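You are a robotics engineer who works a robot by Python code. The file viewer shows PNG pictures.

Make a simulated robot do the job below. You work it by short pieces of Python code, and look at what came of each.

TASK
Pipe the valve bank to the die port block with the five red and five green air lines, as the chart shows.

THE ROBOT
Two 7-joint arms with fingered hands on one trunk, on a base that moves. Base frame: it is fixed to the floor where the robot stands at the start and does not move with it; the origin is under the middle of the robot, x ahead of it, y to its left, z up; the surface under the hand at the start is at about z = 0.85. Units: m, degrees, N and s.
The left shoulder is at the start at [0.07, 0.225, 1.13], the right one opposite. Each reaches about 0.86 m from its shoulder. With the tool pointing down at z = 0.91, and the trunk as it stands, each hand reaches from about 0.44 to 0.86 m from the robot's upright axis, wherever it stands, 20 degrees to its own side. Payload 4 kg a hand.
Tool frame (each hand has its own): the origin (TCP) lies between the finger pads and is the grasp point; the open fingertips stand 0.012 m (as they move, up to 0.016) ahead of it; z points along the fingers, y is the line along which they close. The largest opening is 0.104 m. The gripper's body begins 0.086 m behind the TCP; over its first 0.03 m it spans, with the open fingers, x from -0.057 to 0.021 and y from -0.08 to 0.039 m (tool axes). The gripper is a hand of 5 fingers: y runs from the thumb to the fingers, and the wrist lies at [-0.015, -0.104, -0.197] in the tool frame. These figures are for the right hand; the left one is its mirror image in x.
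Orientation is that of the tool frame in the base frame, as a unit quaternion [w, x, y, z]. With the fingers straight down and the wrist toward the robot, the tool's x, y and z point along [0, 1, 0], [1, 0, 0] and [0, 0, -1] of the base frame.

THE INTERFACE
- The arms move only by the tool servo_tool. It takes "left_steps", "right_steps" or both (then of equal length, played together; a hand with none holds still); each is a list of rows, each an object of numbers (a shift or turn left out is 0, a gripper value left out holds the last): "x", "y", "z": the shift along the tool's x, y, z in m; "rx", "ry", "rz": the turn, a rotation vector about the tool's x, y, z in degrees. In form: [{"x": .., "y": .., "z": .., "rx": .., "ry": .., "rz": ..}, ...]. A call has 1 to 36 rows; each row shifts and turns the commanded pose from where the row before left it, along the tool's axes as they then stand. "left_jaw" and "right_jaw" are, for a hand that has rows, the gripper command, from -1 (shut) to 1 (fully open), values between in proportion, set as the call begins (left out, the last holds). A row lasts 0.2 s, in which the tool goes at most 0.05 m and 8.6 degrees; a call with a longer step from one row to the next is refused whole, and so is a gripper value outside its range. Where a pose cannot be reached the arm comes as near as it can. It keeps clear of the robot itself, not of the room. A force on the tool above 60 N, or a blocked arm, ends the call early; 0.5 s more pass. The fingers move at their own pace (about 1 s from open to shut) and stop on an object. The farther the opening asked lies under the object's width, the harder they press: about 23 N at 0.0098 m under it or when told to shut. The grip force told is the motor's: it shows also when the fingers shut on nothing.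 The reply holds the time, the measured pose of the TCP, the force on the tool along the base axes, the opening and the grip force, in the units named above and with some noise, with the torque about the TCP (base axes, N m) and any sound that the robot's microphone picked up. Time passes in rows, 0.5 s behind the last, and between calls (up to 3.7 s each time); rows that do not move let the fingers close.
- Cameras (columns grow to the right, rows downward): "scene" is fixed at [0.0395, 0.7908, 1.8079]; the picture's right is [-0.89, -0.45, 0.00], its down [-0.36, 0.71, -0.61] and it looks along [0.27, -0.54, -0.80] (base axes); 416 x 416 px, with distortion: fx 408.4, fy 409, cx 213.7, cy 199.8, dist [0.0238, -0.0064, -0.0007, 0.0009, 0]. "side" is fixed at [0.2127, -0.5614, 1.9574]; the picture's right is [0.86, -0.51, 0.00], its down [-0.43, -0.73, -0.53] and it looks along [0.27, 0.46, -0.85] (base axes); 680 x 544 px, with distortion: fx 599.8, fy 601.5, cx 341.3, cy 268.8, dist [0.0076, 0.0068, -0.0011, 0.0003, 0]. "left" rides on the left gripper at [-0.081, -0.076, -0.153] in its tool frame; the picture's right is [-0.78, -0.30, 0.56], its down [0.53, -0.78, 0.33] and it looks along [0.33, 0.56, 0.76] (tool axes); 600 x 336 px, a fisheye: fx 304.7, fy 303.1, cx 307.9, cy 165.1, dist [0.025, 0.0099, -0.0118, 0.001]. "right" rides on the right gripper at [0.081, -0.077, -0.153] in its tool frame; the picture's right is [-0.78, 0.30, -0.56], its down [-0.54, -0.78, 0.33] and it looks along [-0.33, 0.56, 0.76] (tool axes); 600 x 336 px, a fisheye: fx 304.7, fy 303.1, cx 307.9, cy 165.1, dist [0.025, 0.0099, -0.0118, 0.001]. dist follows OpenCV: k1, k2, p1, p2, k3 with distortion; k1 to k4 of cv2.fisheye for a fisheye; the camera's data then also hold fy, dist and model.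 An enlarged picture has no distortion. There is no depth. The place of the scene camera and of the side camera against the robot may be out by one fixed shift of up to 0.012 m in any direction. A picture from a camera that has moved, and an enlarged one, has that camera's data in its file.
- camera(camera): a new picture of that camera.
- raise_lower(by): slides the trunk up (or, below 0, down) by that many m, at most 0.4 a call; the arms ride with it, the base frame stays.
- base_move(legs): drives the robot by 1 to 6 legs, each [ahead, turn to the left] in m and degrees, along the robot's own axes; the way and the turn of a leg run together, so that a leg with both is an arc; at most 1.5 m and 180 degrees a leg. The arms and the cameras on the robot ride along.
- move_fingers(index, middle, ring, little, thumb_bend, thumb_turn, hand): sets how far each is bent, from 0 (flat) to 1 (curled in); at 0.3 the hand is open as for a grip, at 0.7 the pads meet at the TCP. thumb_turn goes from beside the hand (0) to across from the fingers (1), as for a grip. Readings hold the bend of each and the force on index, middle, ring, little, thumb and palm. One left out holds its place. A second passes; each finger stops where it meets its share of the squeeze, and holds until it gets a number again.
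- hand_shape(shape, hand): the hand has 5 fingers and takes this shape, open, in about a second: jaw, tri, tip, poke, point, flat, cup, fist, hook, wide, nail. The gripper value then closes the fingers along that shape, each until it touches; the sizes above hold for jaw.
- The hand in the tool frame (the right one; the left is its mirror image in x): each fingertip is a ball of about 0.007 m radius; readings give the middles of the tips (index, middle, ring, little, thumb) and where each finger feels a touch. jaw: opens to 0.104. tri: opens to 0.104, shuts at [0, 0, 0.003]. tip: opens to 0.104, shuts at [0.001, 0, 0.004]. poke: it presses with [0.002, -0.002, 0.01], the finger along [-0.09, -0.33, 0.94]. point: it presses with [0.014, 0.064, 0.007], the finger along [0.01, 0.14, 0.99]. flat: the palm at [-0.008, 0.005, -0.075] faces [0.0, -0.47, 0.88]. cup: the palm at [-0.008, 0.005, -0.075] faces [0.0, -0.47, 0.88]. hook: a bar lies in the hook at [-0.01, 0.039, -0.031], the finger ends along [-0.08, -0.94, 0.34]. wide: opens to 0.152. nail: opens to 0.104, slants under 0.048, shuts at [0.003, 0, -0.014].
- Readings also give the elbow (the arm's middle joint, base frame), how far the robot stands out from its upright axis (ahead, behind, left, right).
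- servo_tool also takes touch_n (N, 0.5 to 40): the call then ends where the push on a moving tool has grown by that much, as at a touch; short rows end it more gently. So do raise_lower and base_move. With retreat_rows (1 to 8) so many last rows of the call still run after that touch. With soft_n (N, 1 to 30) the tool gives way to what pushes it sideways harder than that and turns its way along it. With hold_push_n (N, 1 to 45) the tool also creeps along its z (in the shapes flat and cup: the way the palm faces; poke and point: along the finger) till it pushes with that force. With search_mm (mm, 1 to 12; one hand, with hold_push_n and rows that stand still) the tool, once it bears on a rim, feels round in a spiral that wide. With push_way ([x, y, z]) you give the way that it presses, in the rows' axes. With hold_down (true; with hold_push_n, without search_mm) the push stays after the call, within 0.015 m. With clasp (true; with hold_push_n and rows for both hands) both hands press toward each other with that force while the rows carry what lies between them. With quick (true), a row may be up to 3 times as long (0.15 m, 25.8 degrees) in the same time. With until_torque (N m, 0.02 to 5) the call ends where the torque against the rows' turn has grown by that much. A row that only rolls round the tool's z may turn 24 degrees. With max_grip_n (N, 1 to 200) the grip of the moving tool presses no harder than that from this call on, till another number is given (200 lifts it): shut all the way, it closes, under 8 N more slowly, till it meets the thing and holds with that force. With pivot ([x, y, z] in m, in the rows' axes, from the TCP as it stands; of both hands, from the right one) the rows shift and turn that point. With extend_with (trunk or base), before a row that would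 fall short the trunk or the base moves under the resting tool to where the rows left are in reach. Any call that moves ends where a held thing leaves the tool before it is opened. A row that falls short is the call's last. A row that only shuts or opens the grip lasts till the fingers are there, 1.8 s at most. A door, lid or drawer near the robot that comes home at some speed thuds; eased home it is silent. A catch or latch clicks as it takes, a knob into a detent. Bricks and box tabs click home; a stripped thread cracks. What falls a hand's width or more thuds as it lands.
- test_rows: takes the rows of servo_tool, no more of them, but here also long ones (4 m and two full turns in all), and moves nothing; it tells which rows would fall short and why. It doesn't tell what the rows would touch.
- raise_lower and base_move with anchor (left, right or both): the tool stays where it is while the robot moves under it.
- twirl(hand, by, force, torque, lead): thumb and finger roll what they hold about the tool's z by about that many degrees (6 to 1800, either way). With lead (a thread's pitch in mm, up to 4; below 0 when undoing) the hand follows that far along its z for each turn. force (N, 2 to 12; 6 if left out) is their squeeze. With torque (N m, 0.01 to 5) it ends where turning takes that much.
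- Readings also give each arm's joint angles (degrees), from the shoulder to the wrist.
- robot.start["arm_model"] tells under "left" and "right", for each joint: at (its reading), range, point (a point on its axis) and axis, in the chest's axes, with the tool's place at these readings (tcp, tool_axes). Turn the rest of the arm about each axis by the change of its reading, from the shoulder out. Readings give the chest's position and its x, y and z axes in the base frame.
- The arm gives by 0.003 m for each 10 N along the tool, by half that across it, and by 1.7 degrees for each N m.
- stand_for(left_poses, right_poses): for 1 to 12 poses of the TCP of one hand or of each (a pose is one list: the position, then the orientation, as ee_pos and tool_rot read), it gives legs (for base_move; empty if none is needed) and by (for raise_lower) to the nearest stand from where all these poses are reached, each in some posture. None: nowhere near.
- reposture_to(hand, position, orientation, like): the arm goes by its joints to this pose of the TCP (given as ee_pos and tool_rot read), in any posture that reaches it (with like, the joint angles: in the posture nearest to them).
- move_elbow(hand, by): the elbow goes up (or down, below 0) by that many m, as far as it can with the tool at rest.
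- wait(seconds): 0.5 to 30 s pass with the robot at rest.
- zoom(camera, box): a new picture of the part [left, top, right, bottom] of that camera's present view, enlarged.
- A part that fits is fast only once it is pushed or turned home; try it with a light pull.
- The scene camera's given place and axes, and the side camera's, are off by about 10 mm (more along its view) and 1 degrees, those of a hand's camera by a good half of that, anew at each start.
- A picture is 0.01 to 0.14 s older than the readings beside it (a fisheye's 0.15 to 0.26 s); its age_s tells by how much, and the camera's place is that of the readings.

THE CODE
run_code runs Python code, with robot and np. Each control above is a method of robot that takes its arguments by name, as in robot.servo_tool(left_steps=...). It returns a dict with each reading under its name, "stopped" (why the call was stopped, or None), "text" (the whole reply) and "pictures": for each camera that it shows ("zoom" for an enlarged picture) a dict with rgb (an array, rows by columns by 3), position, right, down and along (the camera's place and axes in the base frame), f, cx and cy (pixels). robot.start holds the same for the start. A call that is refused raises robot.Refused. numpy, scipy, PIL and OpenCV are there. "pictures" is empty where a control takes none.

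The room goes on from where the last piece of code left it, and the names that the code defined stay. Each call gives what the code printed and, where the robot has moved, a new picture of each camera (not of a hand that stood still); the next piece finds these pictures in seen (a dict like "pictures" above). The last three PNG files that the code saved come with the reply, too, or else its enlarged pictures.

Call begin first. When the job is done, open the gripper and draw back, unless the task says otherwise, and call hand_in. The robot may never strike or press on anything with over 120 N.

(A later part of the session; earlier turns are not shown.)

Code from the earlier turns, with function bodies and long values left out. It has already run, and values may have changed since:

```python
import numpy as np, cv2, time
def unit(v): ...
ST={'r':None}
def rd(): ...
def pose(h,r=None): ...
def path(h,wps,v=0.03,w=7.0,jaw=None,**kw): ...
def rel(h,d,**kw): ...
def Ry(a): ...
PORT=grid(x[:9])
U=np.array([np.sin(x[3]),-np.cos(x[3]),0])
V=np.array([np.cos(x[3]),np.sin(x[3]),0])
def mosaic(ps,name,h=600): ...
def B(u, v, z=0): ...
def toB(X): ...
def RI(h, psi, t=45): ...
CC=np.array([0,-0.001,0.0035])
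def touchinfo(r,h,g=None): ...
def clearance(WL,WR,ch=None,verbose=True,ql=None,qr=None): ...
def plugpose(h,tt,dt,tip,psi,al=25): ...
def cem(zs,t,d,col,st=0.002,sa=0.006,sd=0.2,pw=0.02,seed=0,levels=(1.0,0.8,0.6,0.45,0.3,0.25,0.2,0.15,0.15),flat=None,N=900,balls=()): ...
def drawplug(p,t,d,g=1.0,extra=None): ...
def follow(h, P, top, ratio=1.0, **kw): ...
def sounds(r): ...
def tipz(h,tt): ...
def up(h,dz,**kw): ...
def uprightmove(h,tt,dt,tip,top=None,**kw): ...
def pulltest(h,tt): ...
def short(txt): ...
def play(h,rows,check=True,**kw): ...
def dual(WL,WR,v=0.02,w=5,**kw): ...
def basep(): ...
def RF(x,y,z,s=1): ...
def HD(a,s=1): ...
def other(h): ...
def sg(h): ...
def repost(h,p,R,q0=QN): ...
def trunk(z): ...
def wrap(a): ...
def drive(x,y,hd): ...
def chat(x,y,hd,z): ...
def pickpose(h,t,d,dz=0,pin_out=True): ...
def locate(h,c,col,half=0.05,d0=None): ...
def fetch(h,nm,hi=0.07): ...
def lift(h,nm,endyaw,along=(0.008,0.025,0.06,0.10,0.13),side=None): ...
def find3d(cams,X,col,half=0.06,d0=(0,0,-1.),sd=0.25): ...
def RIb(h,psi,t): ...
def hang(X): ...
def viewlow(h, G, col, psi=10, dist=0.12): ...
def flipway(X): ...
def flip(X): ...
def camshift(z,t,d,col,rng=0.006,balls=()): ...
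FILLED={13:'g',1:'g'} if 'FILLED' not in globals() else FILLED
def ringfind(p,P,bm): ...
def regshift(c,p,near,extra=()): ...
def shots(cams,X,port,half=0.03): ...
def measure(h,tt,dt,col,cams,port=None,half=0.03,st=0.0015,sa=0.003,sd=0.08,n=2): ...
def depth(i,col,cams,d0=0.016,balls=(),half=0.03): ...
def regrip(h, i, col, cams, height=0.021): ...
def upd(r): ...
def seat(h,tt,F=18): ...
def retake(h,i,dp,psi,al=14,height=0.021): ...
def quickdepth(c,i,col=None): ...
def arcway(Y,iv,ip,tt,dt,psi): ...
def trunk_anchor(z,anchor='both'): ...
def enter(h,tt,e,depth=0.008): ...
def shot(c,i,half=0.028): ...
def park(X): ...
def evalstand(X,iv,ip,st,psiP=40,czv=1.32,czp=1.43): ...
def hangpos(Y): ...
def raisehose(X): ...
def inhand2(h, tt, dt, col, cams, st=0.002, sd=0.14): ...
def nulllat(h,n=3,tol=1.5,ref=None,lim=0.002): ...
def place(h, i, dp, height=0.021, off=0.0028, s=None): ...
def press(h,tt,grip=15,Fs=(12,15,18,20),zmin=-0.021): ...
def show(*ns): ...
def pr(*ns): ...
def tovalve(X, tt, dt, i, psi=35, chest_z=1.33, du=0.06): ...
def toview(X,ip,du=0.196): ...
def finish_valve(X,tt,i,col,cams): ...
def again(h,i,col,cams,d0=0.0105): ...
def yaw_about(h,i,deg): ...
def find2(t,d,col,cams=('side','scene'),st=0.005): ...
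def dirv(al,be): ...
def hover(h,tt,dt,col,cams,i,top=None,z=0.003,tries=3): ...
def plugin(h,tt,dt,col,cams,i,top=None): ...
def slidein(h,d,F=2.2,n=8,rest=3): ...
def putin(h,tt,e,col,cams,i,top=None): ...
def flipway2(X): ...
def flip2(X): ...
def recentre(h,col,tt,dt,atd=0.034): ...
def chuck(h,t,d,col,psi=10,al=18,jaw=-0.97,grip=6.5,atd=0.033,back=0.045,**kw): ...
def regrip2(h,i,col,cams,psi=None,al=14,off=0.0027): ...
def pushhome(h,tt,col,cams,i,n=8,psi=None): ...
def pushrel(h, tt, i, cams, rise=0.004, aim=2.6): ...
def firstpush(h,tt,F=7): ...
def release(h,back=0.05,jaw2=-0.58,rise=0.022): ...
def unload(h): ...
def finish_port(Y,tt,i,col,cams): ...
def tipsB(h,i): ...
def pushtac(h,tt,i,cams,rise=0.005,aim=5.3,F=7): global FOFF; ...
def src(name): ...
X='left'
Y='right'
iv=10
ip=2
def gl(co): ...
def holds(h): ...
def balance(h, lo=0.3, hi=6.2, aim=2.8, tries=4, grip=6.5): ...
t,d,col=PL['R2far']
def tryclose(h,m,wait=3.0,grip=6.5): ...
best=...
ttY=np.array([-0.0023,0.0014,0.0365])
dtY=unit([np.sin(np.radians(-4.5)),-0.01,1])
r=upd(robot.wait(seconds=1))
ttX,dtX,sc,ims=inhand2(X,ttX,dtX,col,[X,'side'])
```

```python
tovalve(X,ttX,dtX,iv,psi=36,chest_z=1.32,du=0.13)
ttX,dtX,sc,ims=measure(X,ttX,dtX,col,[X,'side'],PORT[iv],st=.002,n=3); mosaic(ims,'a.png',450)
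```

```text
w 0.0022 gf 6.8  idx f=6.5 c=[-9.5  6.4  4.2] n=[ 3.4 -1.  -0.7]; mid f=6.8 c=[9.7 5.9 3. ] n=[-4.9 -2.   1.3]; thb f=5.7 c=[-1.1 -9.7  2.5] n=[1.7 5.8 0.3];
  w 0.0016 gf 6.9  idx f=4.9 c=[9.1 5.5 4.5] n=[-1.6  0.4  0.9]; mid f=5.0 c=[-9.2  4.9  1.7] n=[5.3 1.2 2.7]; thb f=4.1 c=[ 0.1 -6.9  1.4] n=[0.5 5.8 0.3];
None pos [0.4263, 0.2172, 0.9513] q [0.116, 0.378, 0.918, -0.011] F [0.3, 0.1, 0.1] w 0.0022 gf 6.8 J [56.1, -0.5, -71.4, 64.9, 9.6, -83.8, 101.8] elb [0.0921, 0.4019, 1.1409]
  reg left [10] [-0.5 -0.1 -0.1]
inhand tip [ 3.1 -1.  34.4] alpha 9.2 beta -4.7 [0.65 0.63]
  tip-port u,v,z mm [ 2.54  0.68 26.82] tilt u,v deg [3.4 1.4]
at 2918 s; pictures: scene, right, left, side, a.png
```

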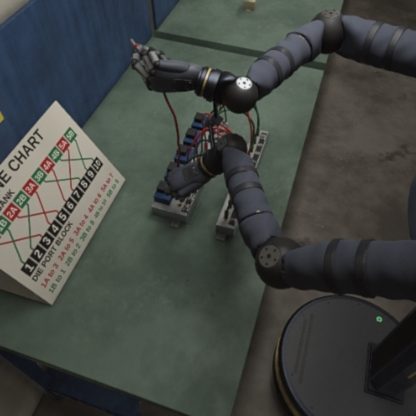

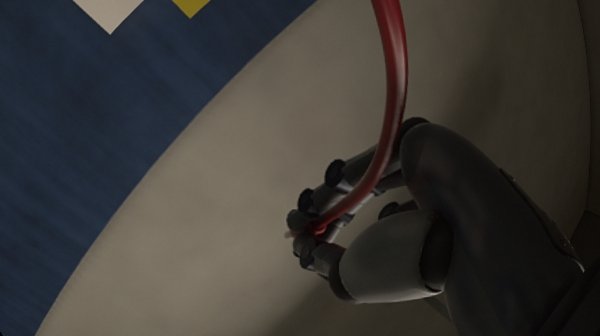

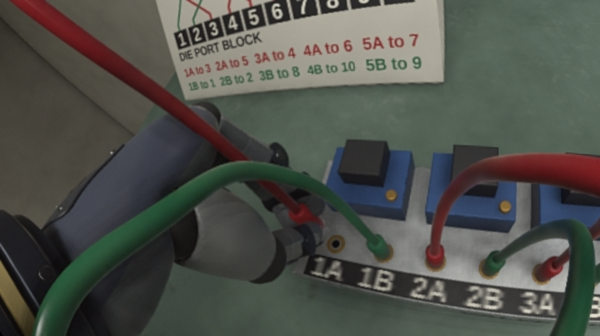

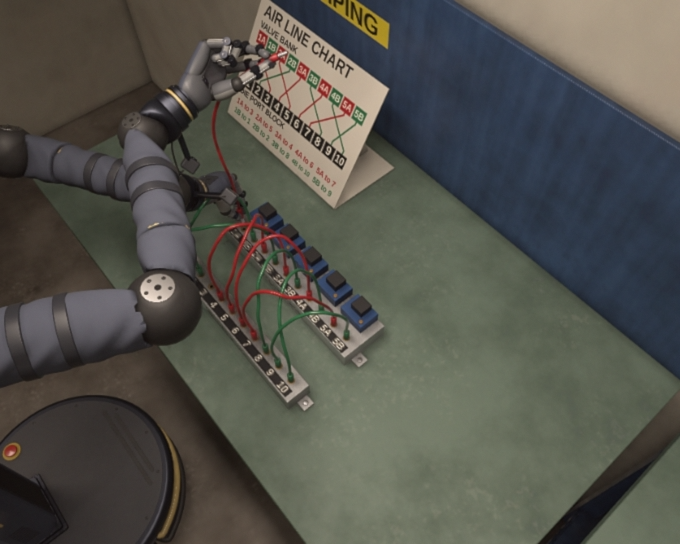

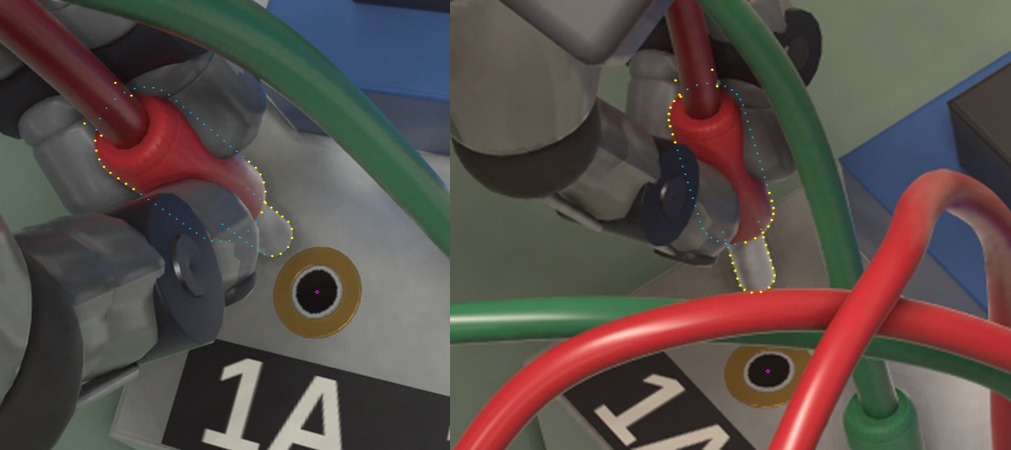

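```python
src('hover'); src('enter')
ttX,dtX,e,sc,ims=hover(X,ttX,dtX,col,[X,'side'],iv,top=np.zeros(3)); print(e); mosaic(ims,'a.png',450); touchinfo(ST['r'],X); touchinfo(ST['r'],Y)
```

```text
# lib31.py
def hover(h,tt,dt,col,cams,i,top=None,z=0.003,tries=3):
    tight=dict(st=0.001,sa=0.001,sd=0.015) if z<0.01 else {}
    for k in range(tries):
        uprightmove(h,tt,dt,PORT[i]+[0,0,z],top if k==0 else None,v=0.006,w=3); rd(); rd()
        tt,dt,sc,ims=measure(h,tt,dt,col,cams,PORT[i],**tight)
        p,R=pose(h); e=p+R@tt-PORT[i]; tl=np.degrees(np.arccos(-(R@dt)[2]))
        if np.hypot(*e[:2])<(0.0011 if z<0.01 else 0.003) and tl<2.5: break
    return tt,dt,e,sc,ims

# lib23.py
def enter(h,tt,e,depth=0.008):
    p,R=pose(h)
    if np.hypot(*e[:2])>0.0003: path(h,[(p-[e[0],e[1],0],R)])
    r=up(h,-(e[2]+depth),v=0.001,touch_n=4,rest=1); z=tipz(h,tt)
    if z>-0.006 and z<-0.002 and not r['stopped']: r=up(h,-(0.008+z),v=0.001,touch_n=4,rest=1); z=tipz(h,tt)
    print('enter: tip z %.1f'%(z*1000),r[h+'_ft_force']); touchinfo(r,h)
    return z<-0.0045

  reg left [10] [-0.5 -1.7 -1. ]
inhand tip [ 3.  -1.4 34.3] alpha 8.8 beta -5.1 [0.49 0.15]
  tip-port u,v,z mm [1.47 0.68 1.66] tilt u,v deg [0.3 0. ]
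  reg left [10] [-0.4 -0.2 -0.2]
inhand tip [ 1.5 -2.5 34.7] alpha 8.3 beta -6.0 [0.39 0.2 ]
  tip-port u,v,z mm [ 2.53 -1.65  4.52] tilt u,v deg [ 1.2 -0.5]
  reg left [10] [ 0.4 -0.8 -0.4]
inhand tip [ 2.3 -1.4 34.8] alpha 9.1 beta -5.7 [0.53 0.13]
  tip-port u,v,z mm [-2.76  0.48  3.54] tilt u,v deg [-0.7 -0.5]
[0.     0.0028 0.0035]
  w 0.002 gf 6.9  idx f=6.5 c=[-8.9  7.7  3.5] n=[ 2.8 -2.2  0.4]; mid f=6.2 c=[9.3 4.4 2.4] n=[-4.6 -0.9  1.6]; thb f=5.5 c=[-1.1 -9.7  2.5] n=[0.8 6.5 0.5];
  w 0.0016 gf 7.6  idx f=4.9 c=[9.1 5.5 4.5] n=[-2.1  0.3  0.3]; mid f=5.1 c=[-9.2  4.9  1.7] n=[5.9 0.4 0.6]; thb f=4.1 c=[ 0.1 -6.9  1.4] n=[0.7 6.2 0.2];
at 2928 s; pictures: scene, right, left, side, a.png
```

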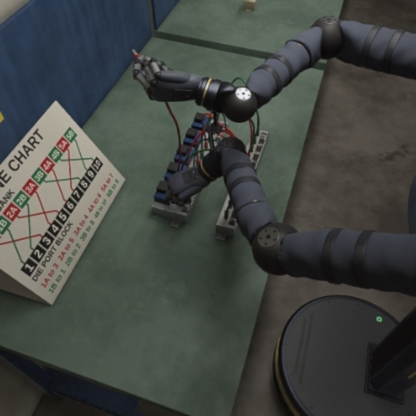

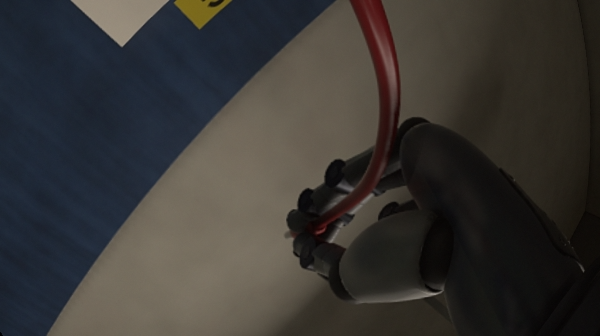

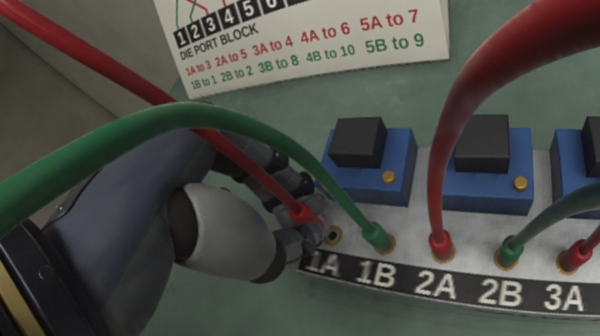

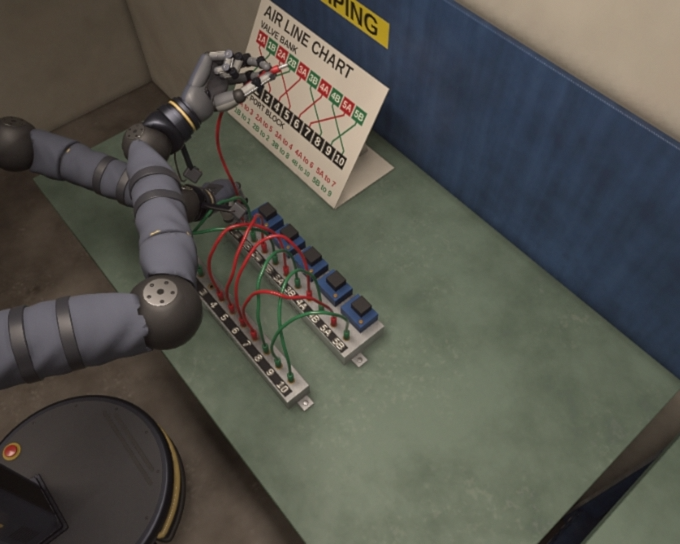

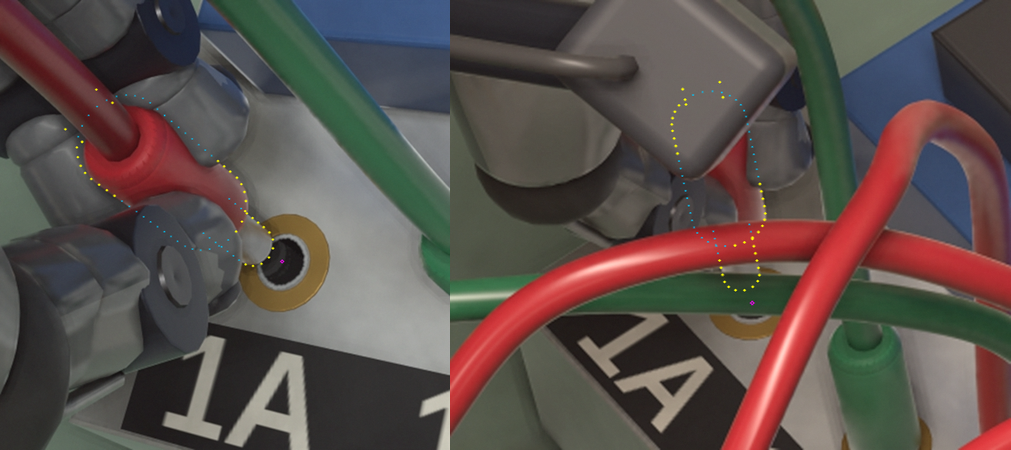

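```python
ttX=np.array([0.0031,-0.001,0.0344]); a_,b_=np.radians(9.2),np.radians(-4.7); dtX=np.array([np.sin(a_)*np.cos(b_),np.sin(b_),np.cos(a_)*np.cos(b_)])
pa,Ra=pose(X); print('by kinematics',np.round((toB(pa+Ra@ttX)-toB(PORT[iv]))*1000,2),np.degrees([(Ra@dtX)@U,(Ra@dtX)@V]))
a_,b_,sc,ims=measure(X,ttX,dtX,col,[X],PORT[iv],st=0.0005,sa=0.0005,sd=0.015)
mosaic(ims+[shot('scene',iv)],'a.png',500); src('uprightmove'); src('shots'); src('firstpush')
```

```text
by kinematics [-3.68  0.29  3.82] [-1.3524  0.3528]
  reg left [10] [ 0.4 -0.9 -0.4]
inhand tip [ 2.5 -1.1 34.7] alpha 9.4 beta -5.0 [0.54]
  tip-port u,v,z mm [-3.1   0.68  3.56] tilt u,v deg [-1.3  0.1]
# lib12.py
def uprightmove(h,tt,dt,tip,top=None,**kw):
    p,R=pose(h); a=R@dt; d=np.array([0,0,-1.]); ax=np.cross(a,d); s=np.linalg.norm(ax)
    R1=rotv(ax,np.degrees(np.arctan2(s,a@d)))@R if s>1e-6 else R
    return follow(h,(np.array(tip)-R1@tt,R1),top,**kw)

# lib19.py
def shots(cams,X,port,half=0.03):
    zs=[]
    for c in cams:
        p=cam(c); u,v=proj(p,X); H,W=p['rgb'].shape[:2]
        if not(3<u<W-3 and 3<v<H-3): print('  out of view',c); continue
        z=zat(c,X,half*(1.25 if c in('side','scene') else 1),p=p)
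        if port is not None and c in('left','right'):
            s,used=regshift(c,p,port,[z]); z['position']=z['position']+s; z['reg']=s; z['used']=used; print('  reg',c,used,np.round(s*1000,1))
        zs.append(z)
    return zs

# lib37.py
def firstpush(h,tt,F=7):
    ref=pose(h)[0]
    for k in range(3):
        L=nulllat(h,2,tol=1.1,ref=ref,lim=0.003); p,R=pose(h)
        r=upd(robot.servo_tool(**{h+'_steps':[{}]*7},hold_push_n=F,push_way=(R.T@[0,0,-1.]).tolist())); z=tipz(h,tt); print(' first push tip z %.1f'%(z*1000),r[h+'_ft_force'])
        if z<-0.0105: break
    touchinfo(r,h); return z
at 2928 s; pictures: a.png
```

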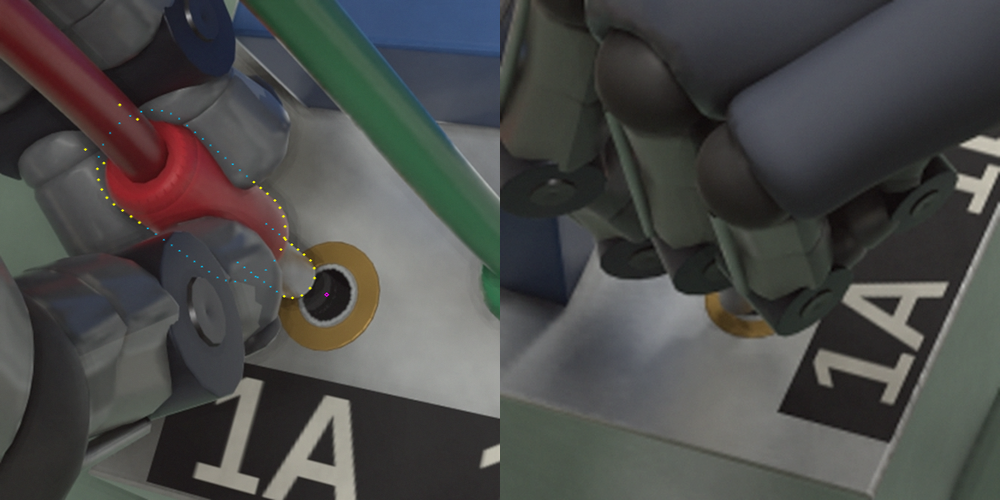

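```python
ttX=np.array([0.0028,-0.00105,0.03455])
uprightmove(X,ttX,dtX,PORT[iv]+[0,0,0.003],None,v=0.002,w=1); rd(); rd()
a_,b_,sc,ims=measure(X,ttX,dtX,col,[X],PORT[iv],st=0.0005,sa=0.0005,sd=0.015)
pa,Ra=pose(X); print('by kinematics',np.round((toB(pa+Ra@ttX)-toB(PORT[iv]))*1000,2))
mosaic(ims+[shot('scene',iv)],'a.png',500)
```

```text
reg left [10] [-0.4 -1.2 -0.7]
inhand tip [ 3.  -1.  34.8] alpha 10.1 beta -4.5 [0.62]
  tip-port u,v,z mm [0.18 0.94 2.25] tilt u,v deg [-1.1 -0.4]
by kinematics [0.34 1.   2.5 ]
at 2930 s; pictures: scene, side, a.png
```

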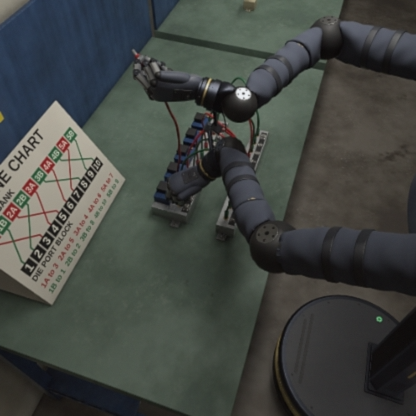

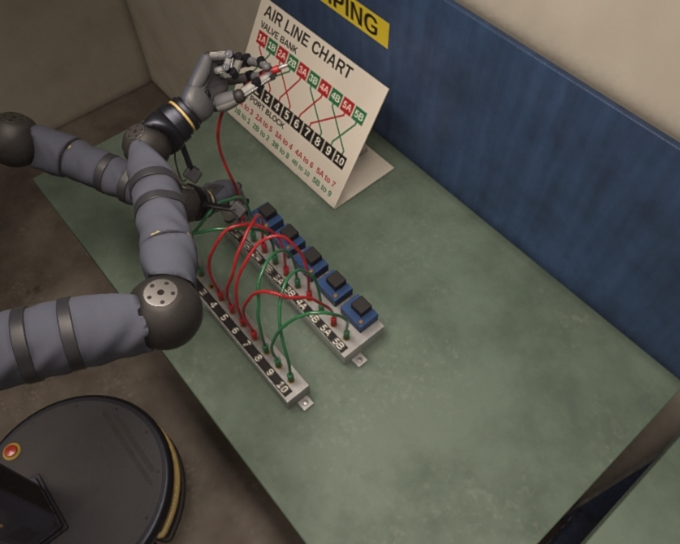

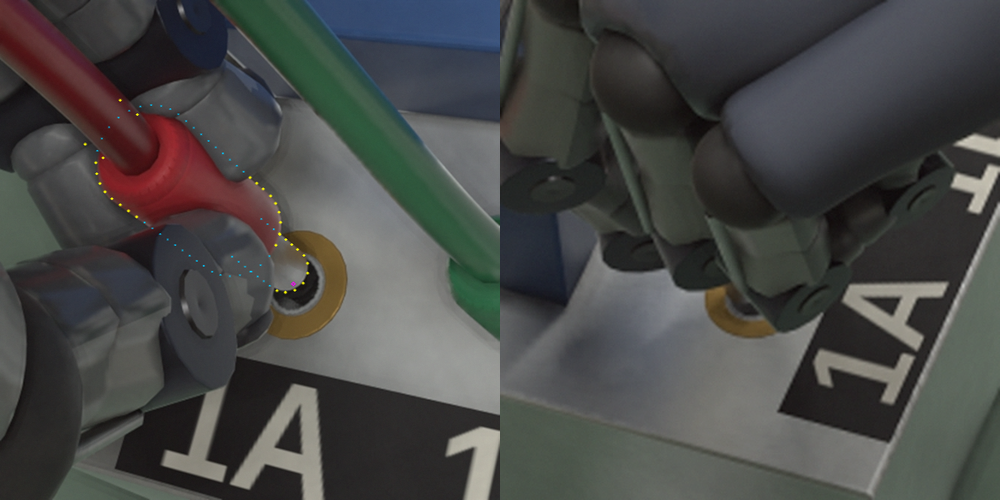

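```python
e=0.0002*U+0.0008*V+np.array([0,0,0.0025]); ok=enter(X,ttX,e); print(ok)
mosaic([shot(X,iv),shot('scene',iv)],'a.png',450); touchinfo(ST['r'],Y)
```

```text
enter: tip z -9.1 [-0.2, 0.0, 2.6]
  w 0.0022 gf 6.4  idx f=6.6 c=[-8.9  7.7  3.5] n=[ 3.  -1.5  0.6]; mid f=6.0 c=[8.7 4.  3.4] n=[-4.3 -0.9  1.1]; thb f=6.2 c=[-1.1 -9.7  2.5] n=[0.2 7.4 0.9];
True
  w 0.0016 gf 6.9  idx f=4.8 c=[9.1 5.5 4.5] n=[-1.7  0.6 -1. ]; mid f=5.3 c=[-9.2  4.9  1.7] n=[4.9 0.7 1.6]; thb f=4.0 c=[ 0.  -6.4  2.1] n=[ 0.9  5.3 -0.3];
at 2934 s; pictures: scene, left, side, a.png
```

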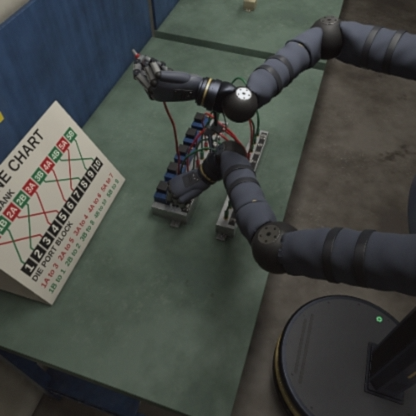

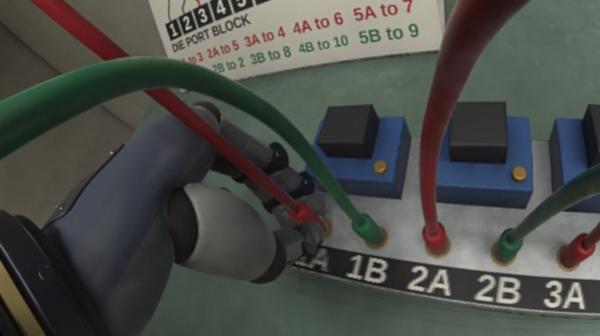

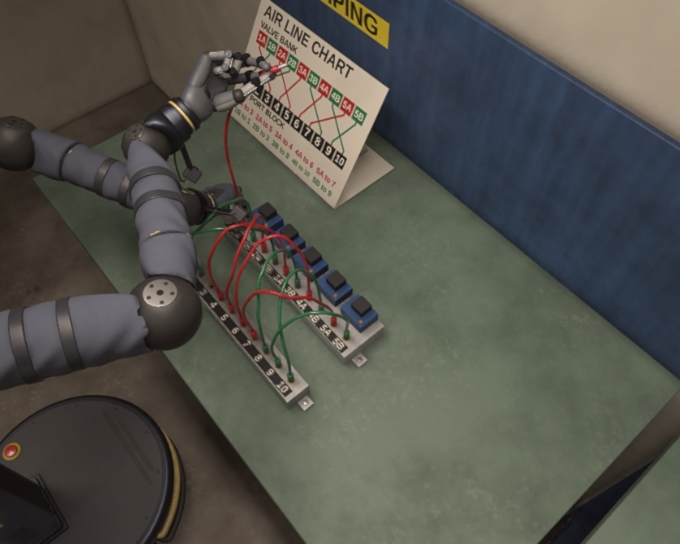

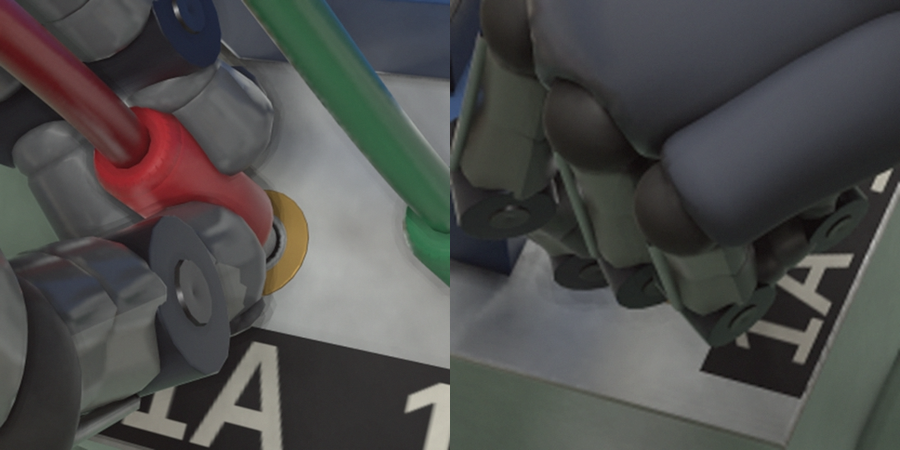

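```python
rel(Y,[0,0,-0.012]); touchinfo(ST['r'],Y)
try: ok,ttX=pushtac(X,ttX,iv,[X,'scene'])
except AssertionError as ex: print('EX',ex); ok=False
touchinfo(ST['r'],Y)
```

```text
w 0.0016 gf 6.9  idx f=4.8 c=[9.1 5.5 4.5] n=[-1.8  0.7  0.5]; mid f=5.3 c=[-9.2  4.9  1.7] n=[5.3 1.2 1. ]; thb f=4.0 c=[ 0.  -6.4  2.1] n=[ 0.8  4.8 -0.1];
 first push tip z -11.5 [-0.5, -0.2, 6.6]
  w 0.0024 gf 6.7  idx f=6.6 c=[-8.9  7.7  3.5] n=[ 2.6 -2.   0.8]; mid f=6.4 c=[8.7 4.  3.4] n=[-4.  -1.1  0. ]; thb f=6.6 c=[-1.1 -9.7  2.5] n=[0.5 6.6 0.4];
  balance -3.8 [6.4, 6.0] 5.8
  w 0.0131 gf 0.1 
  regrip move [ 1.4 -2.1  5. ]
  w 0.0035 gf 7.4  idx f=3.9 c=[-10.2   8.    3.6] n=[ 5.5 -2.9 -0.8]; mid f=4.9 c=[9.  9.1 3.3] n=[-3.7 -3.3  4.3]; thb f=5.5 c=[  0.3 -10.    2.4] n=[-0.3  5.8  0.3];
  balance 1.1 [3.9, 4.9] 5.5
  w 0.0131 gf 0.0 
  regrip move [ 1.1 -0.9  0. ]
  w 0.0037 gf 5.5  idx f=2.4 c=[-8.1  9.1  3.6] n=[ 4.6 -3.3 -0.4]; mid f=5.6 c=[7.9 9.6 4.9] n=[-2.9 -3.8 -0.1]; thb f=4.3 c=[  0.  -10.3   3.1] n=[0.6 6.2 0.1];
  balance 0.5 [2.4, 5.6] 4.3
  w 0.0119 gf 0.1 
  regrip move [ 1.3 -0.9  0. ]
  w 0.0023 gf 3.3  idx f=0.3 c=[-7.9  6.2  3.6] n=[ 4.  -1.9 -2. ]; mid f=3.5 c=[ 9.  12.4  5.3] n=[-2.5 -5.6 -0.5]; thb f=3.4 c=[ 0.1 -8.7  3.2] n=[1.  6.3 0.6];
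  balance 6.2 [0.3, 3.5] 3.4
  w 0.0024 gf 10.5  idx f=1.5 c=[-8.2  3.2  3. ] n=[ 3.8  0.9 -2.9]; mid f=7.6 c=[ 9.  12.4  5.3] n=[-1.8 -3.9 -0.2]; thb f=9.3 c=[-1.1 -7.3  1.7] n=[0.8 6.  1.2];
 push 12 lat [-0.7 -0.1] tip z -13.1 [-3.5, 2.2, 11.0] None [] [3.2, 13.1, 0.0, 0.0, 15.5, 0.0]
 push 15 lat [-1.8  0.5] tip z -18.5 [-2.2, 1.2, 9.2] None ['heard: snap'] [3.3, 13.3, 0.1, 0.0, 14.3, 0.0]
 seat tip z -18.7 -> -19.9 [-1.9, 1.9, 17.3] [3.7, 15.4, 0.0, 0.0, 15.1, 0.0]
snap [(2964.4, 'heard: snap')]
torque [0.12, -0.03, -0.03]
  w 0.0017 gf 15.1  idx f=3.7 c=[-7.8  1.4  2.1] n=[ 3.2  4.5 -5.6]; mid f=15.4 c=[ 8.7 11.6  5.1] n=[-2.6 -1.9  1. ]; thb f=15.1 c=[-2.7 -4.8  1.4] n=[1.5 4.9 1.1];
[[9.1, 2.5, 18.8], [-10.0, 1.9, 14.2], [-19.3, -31.6, 79.3], [-29.5, -40.3, 83.2], [8.5, -5.6, 18.1]] port in tool [1.4 4.4 3.8]
  w 0.0017 gf 6.6  idx f=4.5 c=[9.1 5.5 4.5] n=[-2.2  0.9  0.4]; mid f=5.1 c=[-9.2  4.9  1.7] n=[5.  1.6 1. ]; thb f=3.8 c=[ 0.  -6.4  2.1] n=[0.4 6.7 0.3];
at 2966 s; pictures: scene, right, left, side, b.png
```

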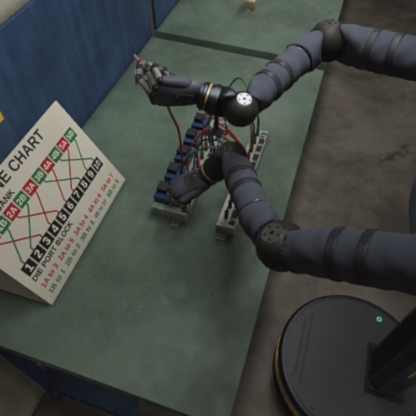

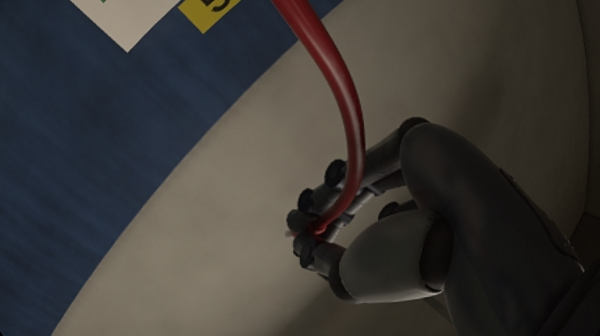

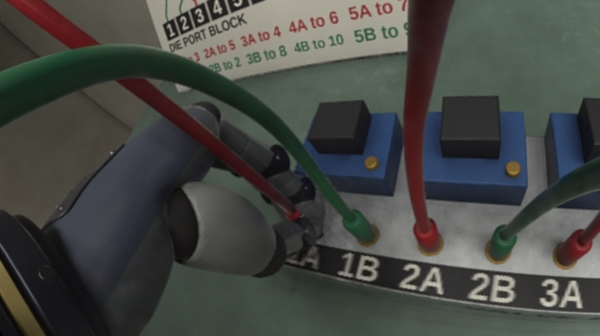

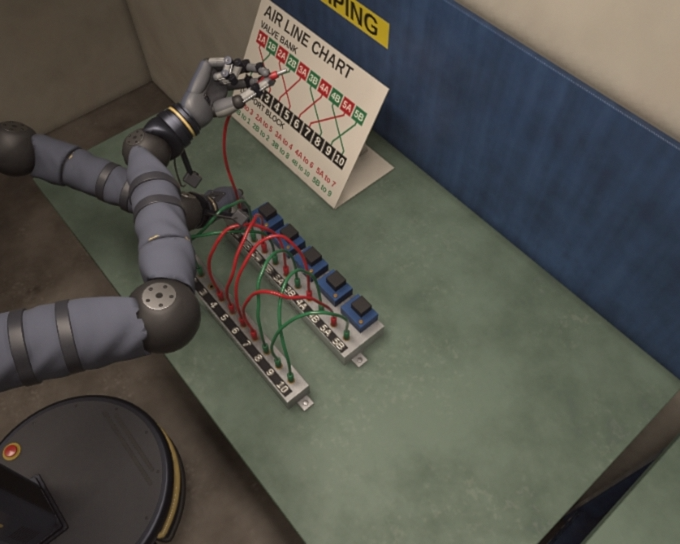

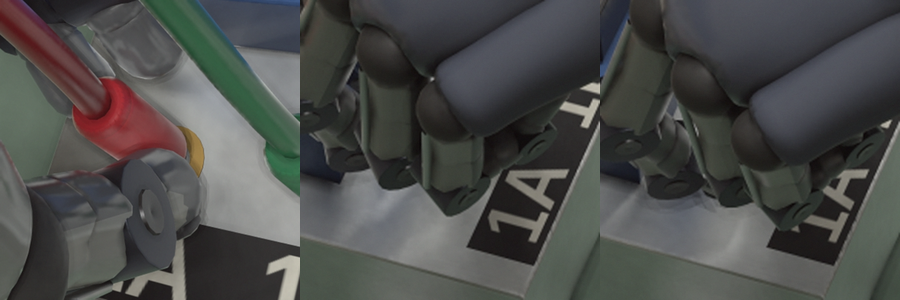

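```python
pulltest(X,ttX); r=release(X,back=0.03,rise=0.034); FILLED[iv]=col; print(r['stopped'],r[X+'_ft_force'])
r=rel(X,-0.03*U+[0,0,0.03],v=0.008,touch_n=4); print(r['stopped'],r[X+'_ft_force'],toB(pose(X)[0])); touchinfo(r,Y)
```

```text
pull: Fz -5.4 tip z -17.4 []
  w 0.0077 gf 0.1  idx f=0.7 c=[-9.3 11.7  4.2] n=[ 5.5 -4.2 -1. ]; mid f=1.1 c=[ 9.3 11.4  4.8] n=[-4.7 -4.6 -0.6];
  w 0.0197 gf 0.1 
  w 0.0201 gf 0.1 
None [0.1, -0.1, -0.3]
None [-0.6, 0.5, 0.4] [-0.0515  0.1156  0.9901]
  w 0.0017 gf 7.3  idx f=4.5 c=[9.1 5.5 4.5] n=[-2.3  0.8 -0.8]; mid f=5.1 c=[-9.2  4.9  1.7] n=[4.9 1.5 1.2]; thb f=3.9 c=[ 0.  -6.4  2.1] n=[ 0.7  6.8 -0.5];
at 2982 s; pictures: scene, right, left, side
```

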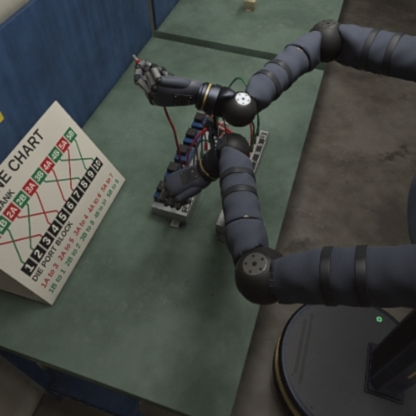

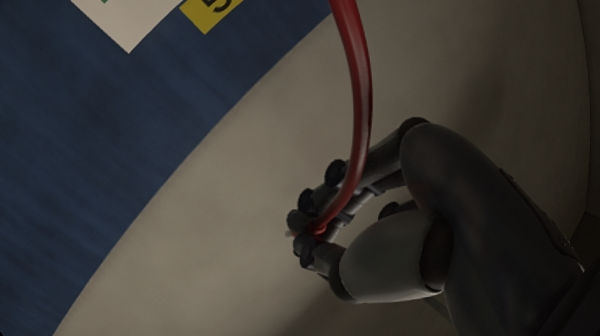

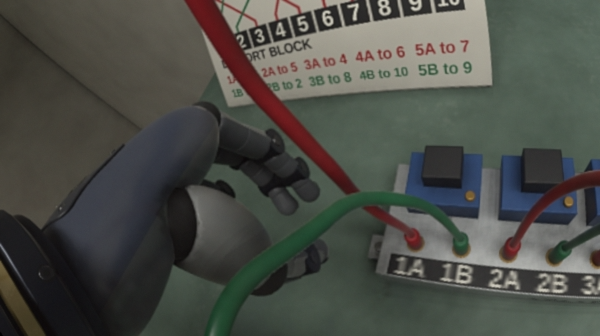

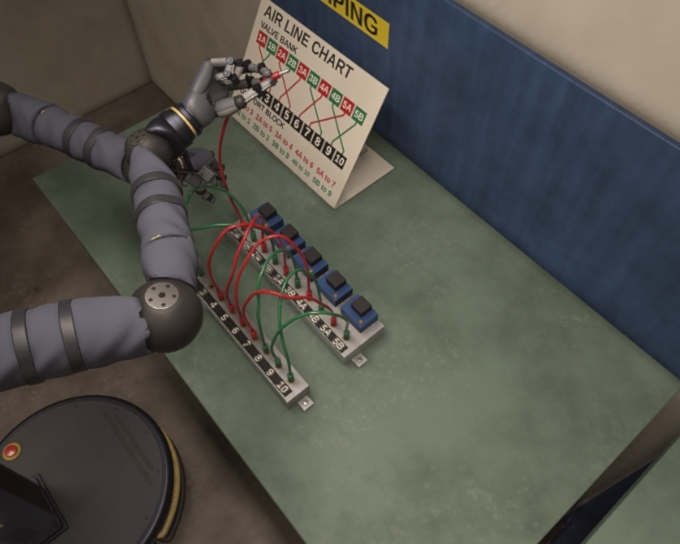

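```python
r=rel(X,-0.06*U+[0,0,0.01],v=0.012,touch_n=4); rd()
dp,ims=depth(iv,col,[X,'scene','side']); mosaic(ims,'a.png',350)
path(X,[(B(-0.14,0.05,0.99),RI(X,30,25)),(B(-0.135,-0.03,0.95),RI(X,22,35))],v=0.02,w=5); rd()
trunk_anchor(1.43); touchinfo(ST['r'],Y)
res=measure(Y,ttY,dtY,col,[Y,'side','scene'],None,st=.0025,sd=.2,n=3); mosaic(res[3]+[shot(X,ip)],'b.png',350)
```

```text
reg left [] [0. 0. 0.]
port 10 tip-port mm [  0.56  -0.16 -17.28] tilt [ 0.9 -0.3] [0.48 0.02 0.4 ]
trunk None 1.4276
  w 0.0017 gf 6.7  idx f=4.4 c=[9.1 5.5 4.5] n=[-1.8  0.3 -0.9]; mid f=5.1 c=[-9.2  4.9  1.7] n=[4.5 1.4 1.1]; thb f=3.8 c=[ 0.  -6.4  2.1] n=[1.1 6.6 0.1];
inhand tip [-3.6  6.  35.1] alpha -6.8 beta 2.8 [0.23 0.73 0.59]
at 2992 s; pictures: scene, left, side, a.png, b.png
```

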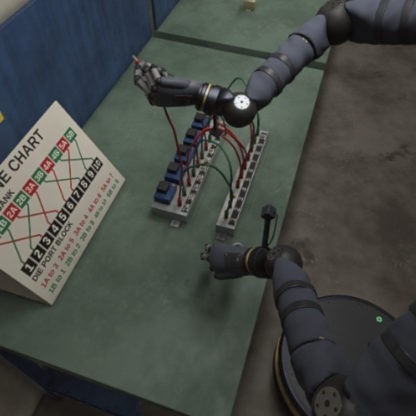

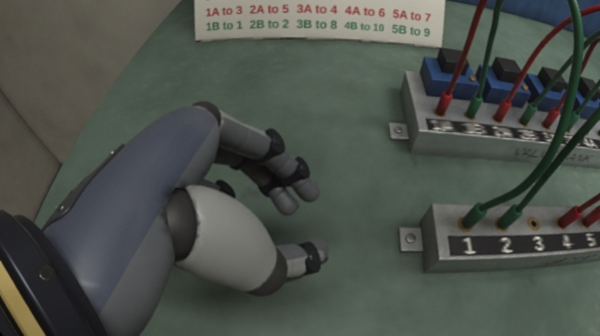

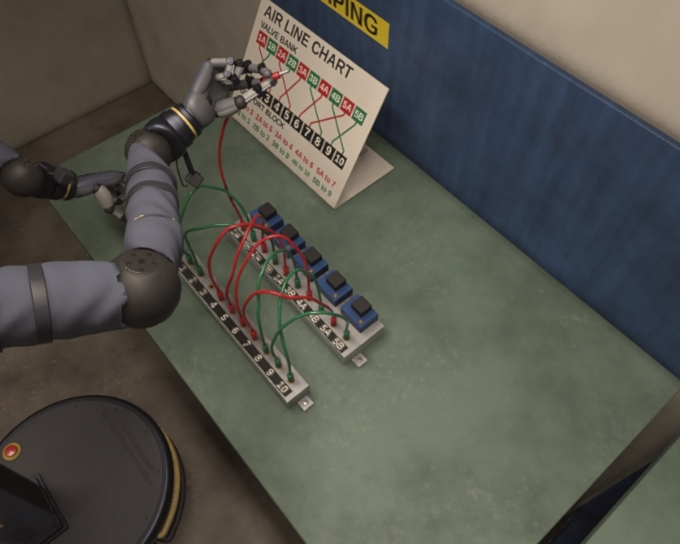

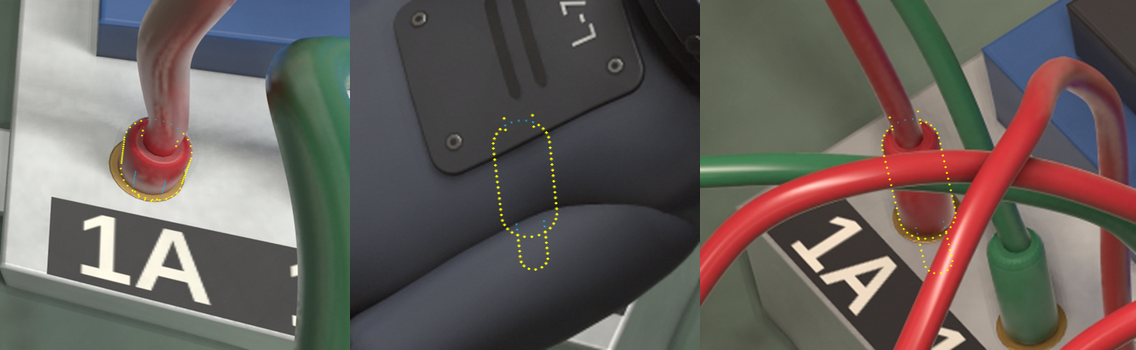

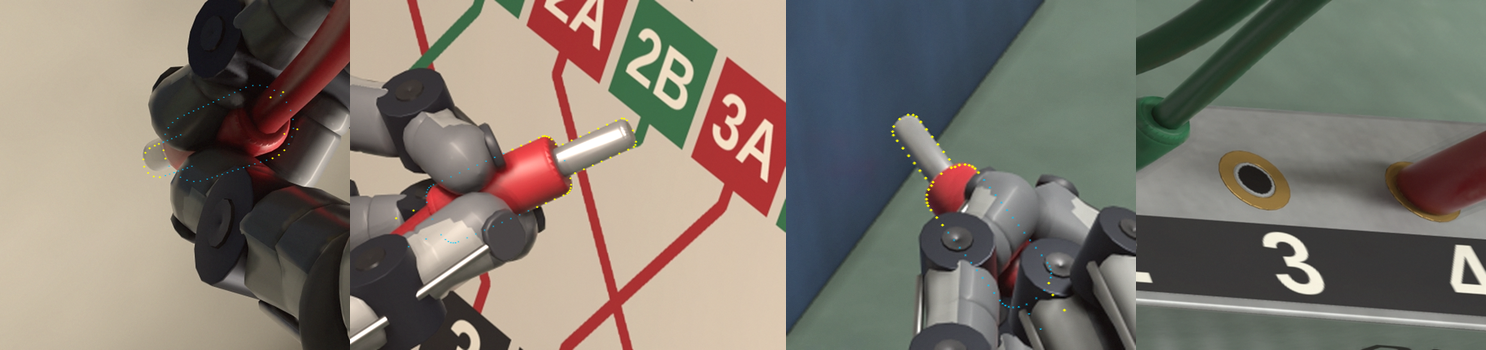

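```python
ttY,dtY=res[0],res[1]
W=arcway(Y,iv,ip,ttY,dtY,40)
for k_,sh in zip((1,2,3,4),(-0.02*U,-0.015*U+[0,0,0.015],-0.012*U+[0,0,0.005],-0.004*U)): W[k_]=(W[k_][0]+sh,W[k_][1])
print(toB(pose(Y)[0]))
for w_ in W: print(np.round(toB(w_[0]),3),'dir',np.round([(w_[1]@dtY)@U,(w_[1]@dtY)@V,(w_[1]@dtY)[2]],2),'dist',round(float(np.linalg.norm(w_[0]-PORT[iv])),3),'cam',np.round(toB(w_[0]+w_[1]@[0.081,-0.077,-0.153]),3))
clearance([pose(X)]*len(W),W)
```

```text
[0.0528 0.2136 1.2809]
[0.047 0.168 1.266] dir [ 0.57  0.81 -0.14] dist 0.38 cam [ 0.004 -0.012  1.227]
[0.068 0.09  1.193] dir [ 0.57  0.46 -0.68] dist 0.313 cam [-0.02  -0.066  1.258]
[ 0.072 -0.009  1.148] dir [ 0.24  0.09 -0.97] dist 0.304 cam [-0.014 -0.103  1.289]
[ 0.075 -0.059  1.038] dir [-0.03  0.07 -1.  ] dist 0.256 cam [-0.005 -0.108  1.203]
[ 0.07  -0.044  0.963] dir [ 0.  0. -1.] dist 0.205 cam [-0.022 -0.056  1.128]
[ 0.074 -0.004  0.951] dir [ 0.  0. -1.] dist 0.168 cam [-0.018 -0.016  1.116]
gap 0.122 dist 0.416 L [ 36  43 -85 103 -10 -48 130] 0.0 R [ 72  24 -84  98  -4 -74   5] 0.0
gap 0.110 dist 0.339 L [ 36  43 -85 103 -10 -48 130] 0.0 R [ 63  26 -71 105  17 -88  19] 0.0
gap 0.138 dist 0.289 L [ 36  43 -85 103 -10 -48 130] 0.0 R [ 47  31 -56 119  25 -97  49] 0.0
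gap 0.082 dist 0.231 L [ 36  43 -85 103 -10 -48 130] 0.0 R [ 23  30 -55 120   1 -93  85] 0.0
gap 0.052 dist 0.207 L [ 36  43 -85 103 -10 -48 130] 0.0 R [ 22  21 -56 102  -5 -95  96] 0.0
gap 0.079 dist 0.211 L [ 36  43 -85 103 -10 -48 130] 0.0 R [ 25  19 -55  94  -3 -89  94] 0.0
at 2992 s; pictures: none, as the robot has not moved
```

```python
r=path(Y,W[:3],v=.012,w=3.5); touchinfo(r,Y); print(r[Y+'_ft_force'])
res=measure(Y,ttY,dtY,col,[Y,'side','scene'],None,st=.002,sd=.15,n=3); mosaic(res[3],'b.png',350)
```

```text
right off target by 3.1 mm 0.3 deg
  w 0.0 gf 4.8  idx f=3.9 c=[8.6 6.4 5.2] n=[-1.4  0.4  0.4]; mid f=5.9 c=[-9.9  4.   1.7] n=[4.8 3.3 1.4]; thb f=2.1 c=[ 0.  -6.4  2.1] n=[-0.1  6.4 -1.3];
[0.7, -0.2, 0.0]
inhand tip [-1.7 10.2 37.4] alpha -5.6 beta 7.6 [0.52 0.47 0.22]
at 2999 s; pictures: scene, right, side, b.png
```

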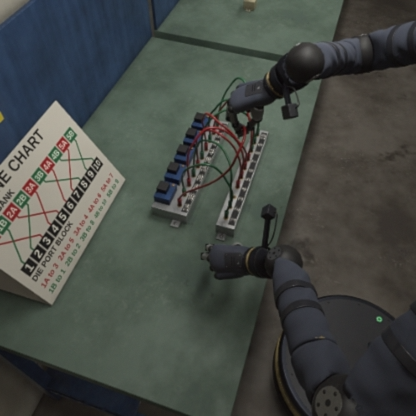

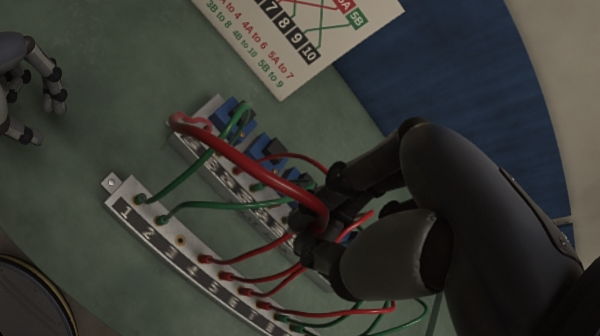

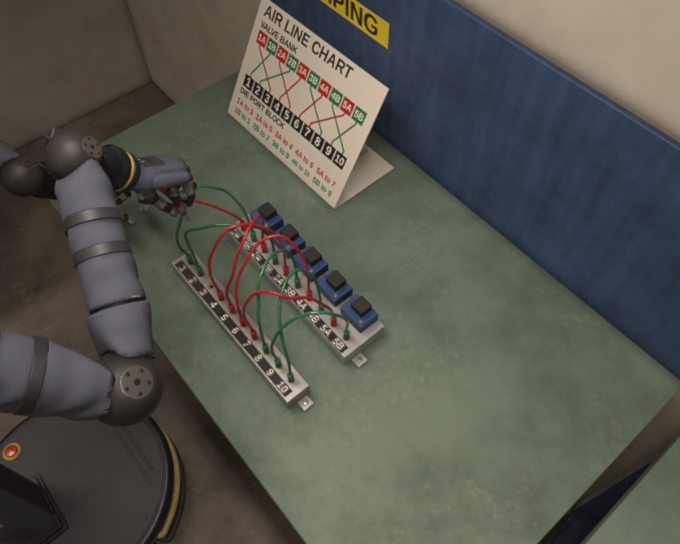

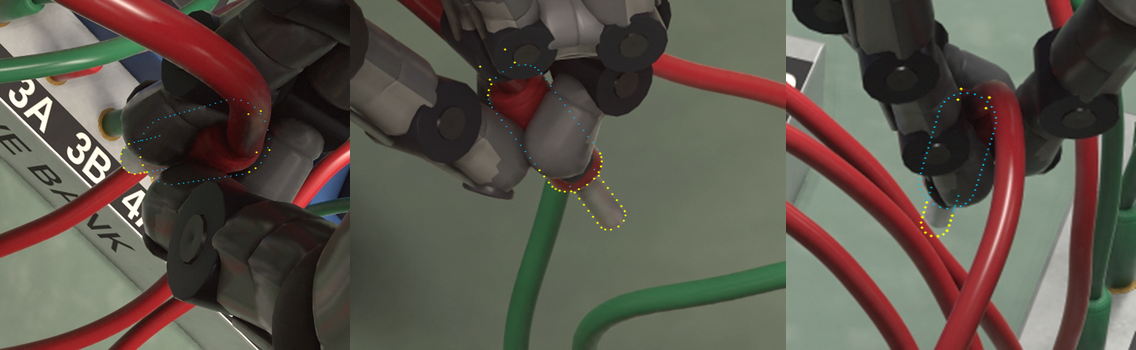

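```python
ttY,dtY=res[0],res[1]
W=arcway(Y,iv,ip,ttY,dtY,36); Pf=W[-1]
w3=(Pf[0]-0.05*V-0.012*U+[0,0,0.085],Pf[1]); w4=(Pf[0]-0.035*V-0.004*U+[0,0,0.015],Pf[1])
r=path(Y,[w3,w4],v=.012,w=3.5); touchinfo(r,Y); print(r[Y+'_ft_force'])
if r[Y+'_finger forces'][1]>2:
    r=path(Y,[Pf],v=.006); touchinfo(r,Y); print(r[Y+'_ft_force'])
    res=measure(Y,ttY,dtY,col,[Y,X,'scene'],PORT[ip],st=.002,sd=.15,n=3); mosaic(res[3],'b.png',450)
```

```text
w 0.0 gf 5.3  idx f=4.4 c=[8.6 6.4 5.2] n=[-2.6  2.   2.1]; mid f=6.3 c=[-9.9  4.   1.7] n=[4.8 2.2 1.4]; thb f=2.1 c=[ 0.  -6.4  2.1] n=[-0.1  6.6 -1.2];
[-0.2, -1.0, -1.1]
  w 0.0 gf 4.5  idx f=3.4 c=[8.5 5.3 4.4] n=[-1.5  1.8  1.8]; mid f=4.8 c=[-9.3  3.7  1.7] n=[ 4.3  3.4 -1.8]; thb f=2.3 c=[ 1.  -4.4  2.1] n=[-1.1  4.8 -1.3];
[-0.8, 0.9, 2.2]
  reg right [2] [-0.1 -0.1  0. ]
  reg left [2] [-0.2 -0.3  0.1]
inhand tip [-2.5 14.4 36.9] alpha -4.8 beta 8.8 [0.37 0.51 0.5 ]
  tip-port u,v,z mm [ 3.48  1.82 23.45] tilt u,v deg [0.4 1.5]
at 3006 s; pictures: scene, right, side, b.png
```

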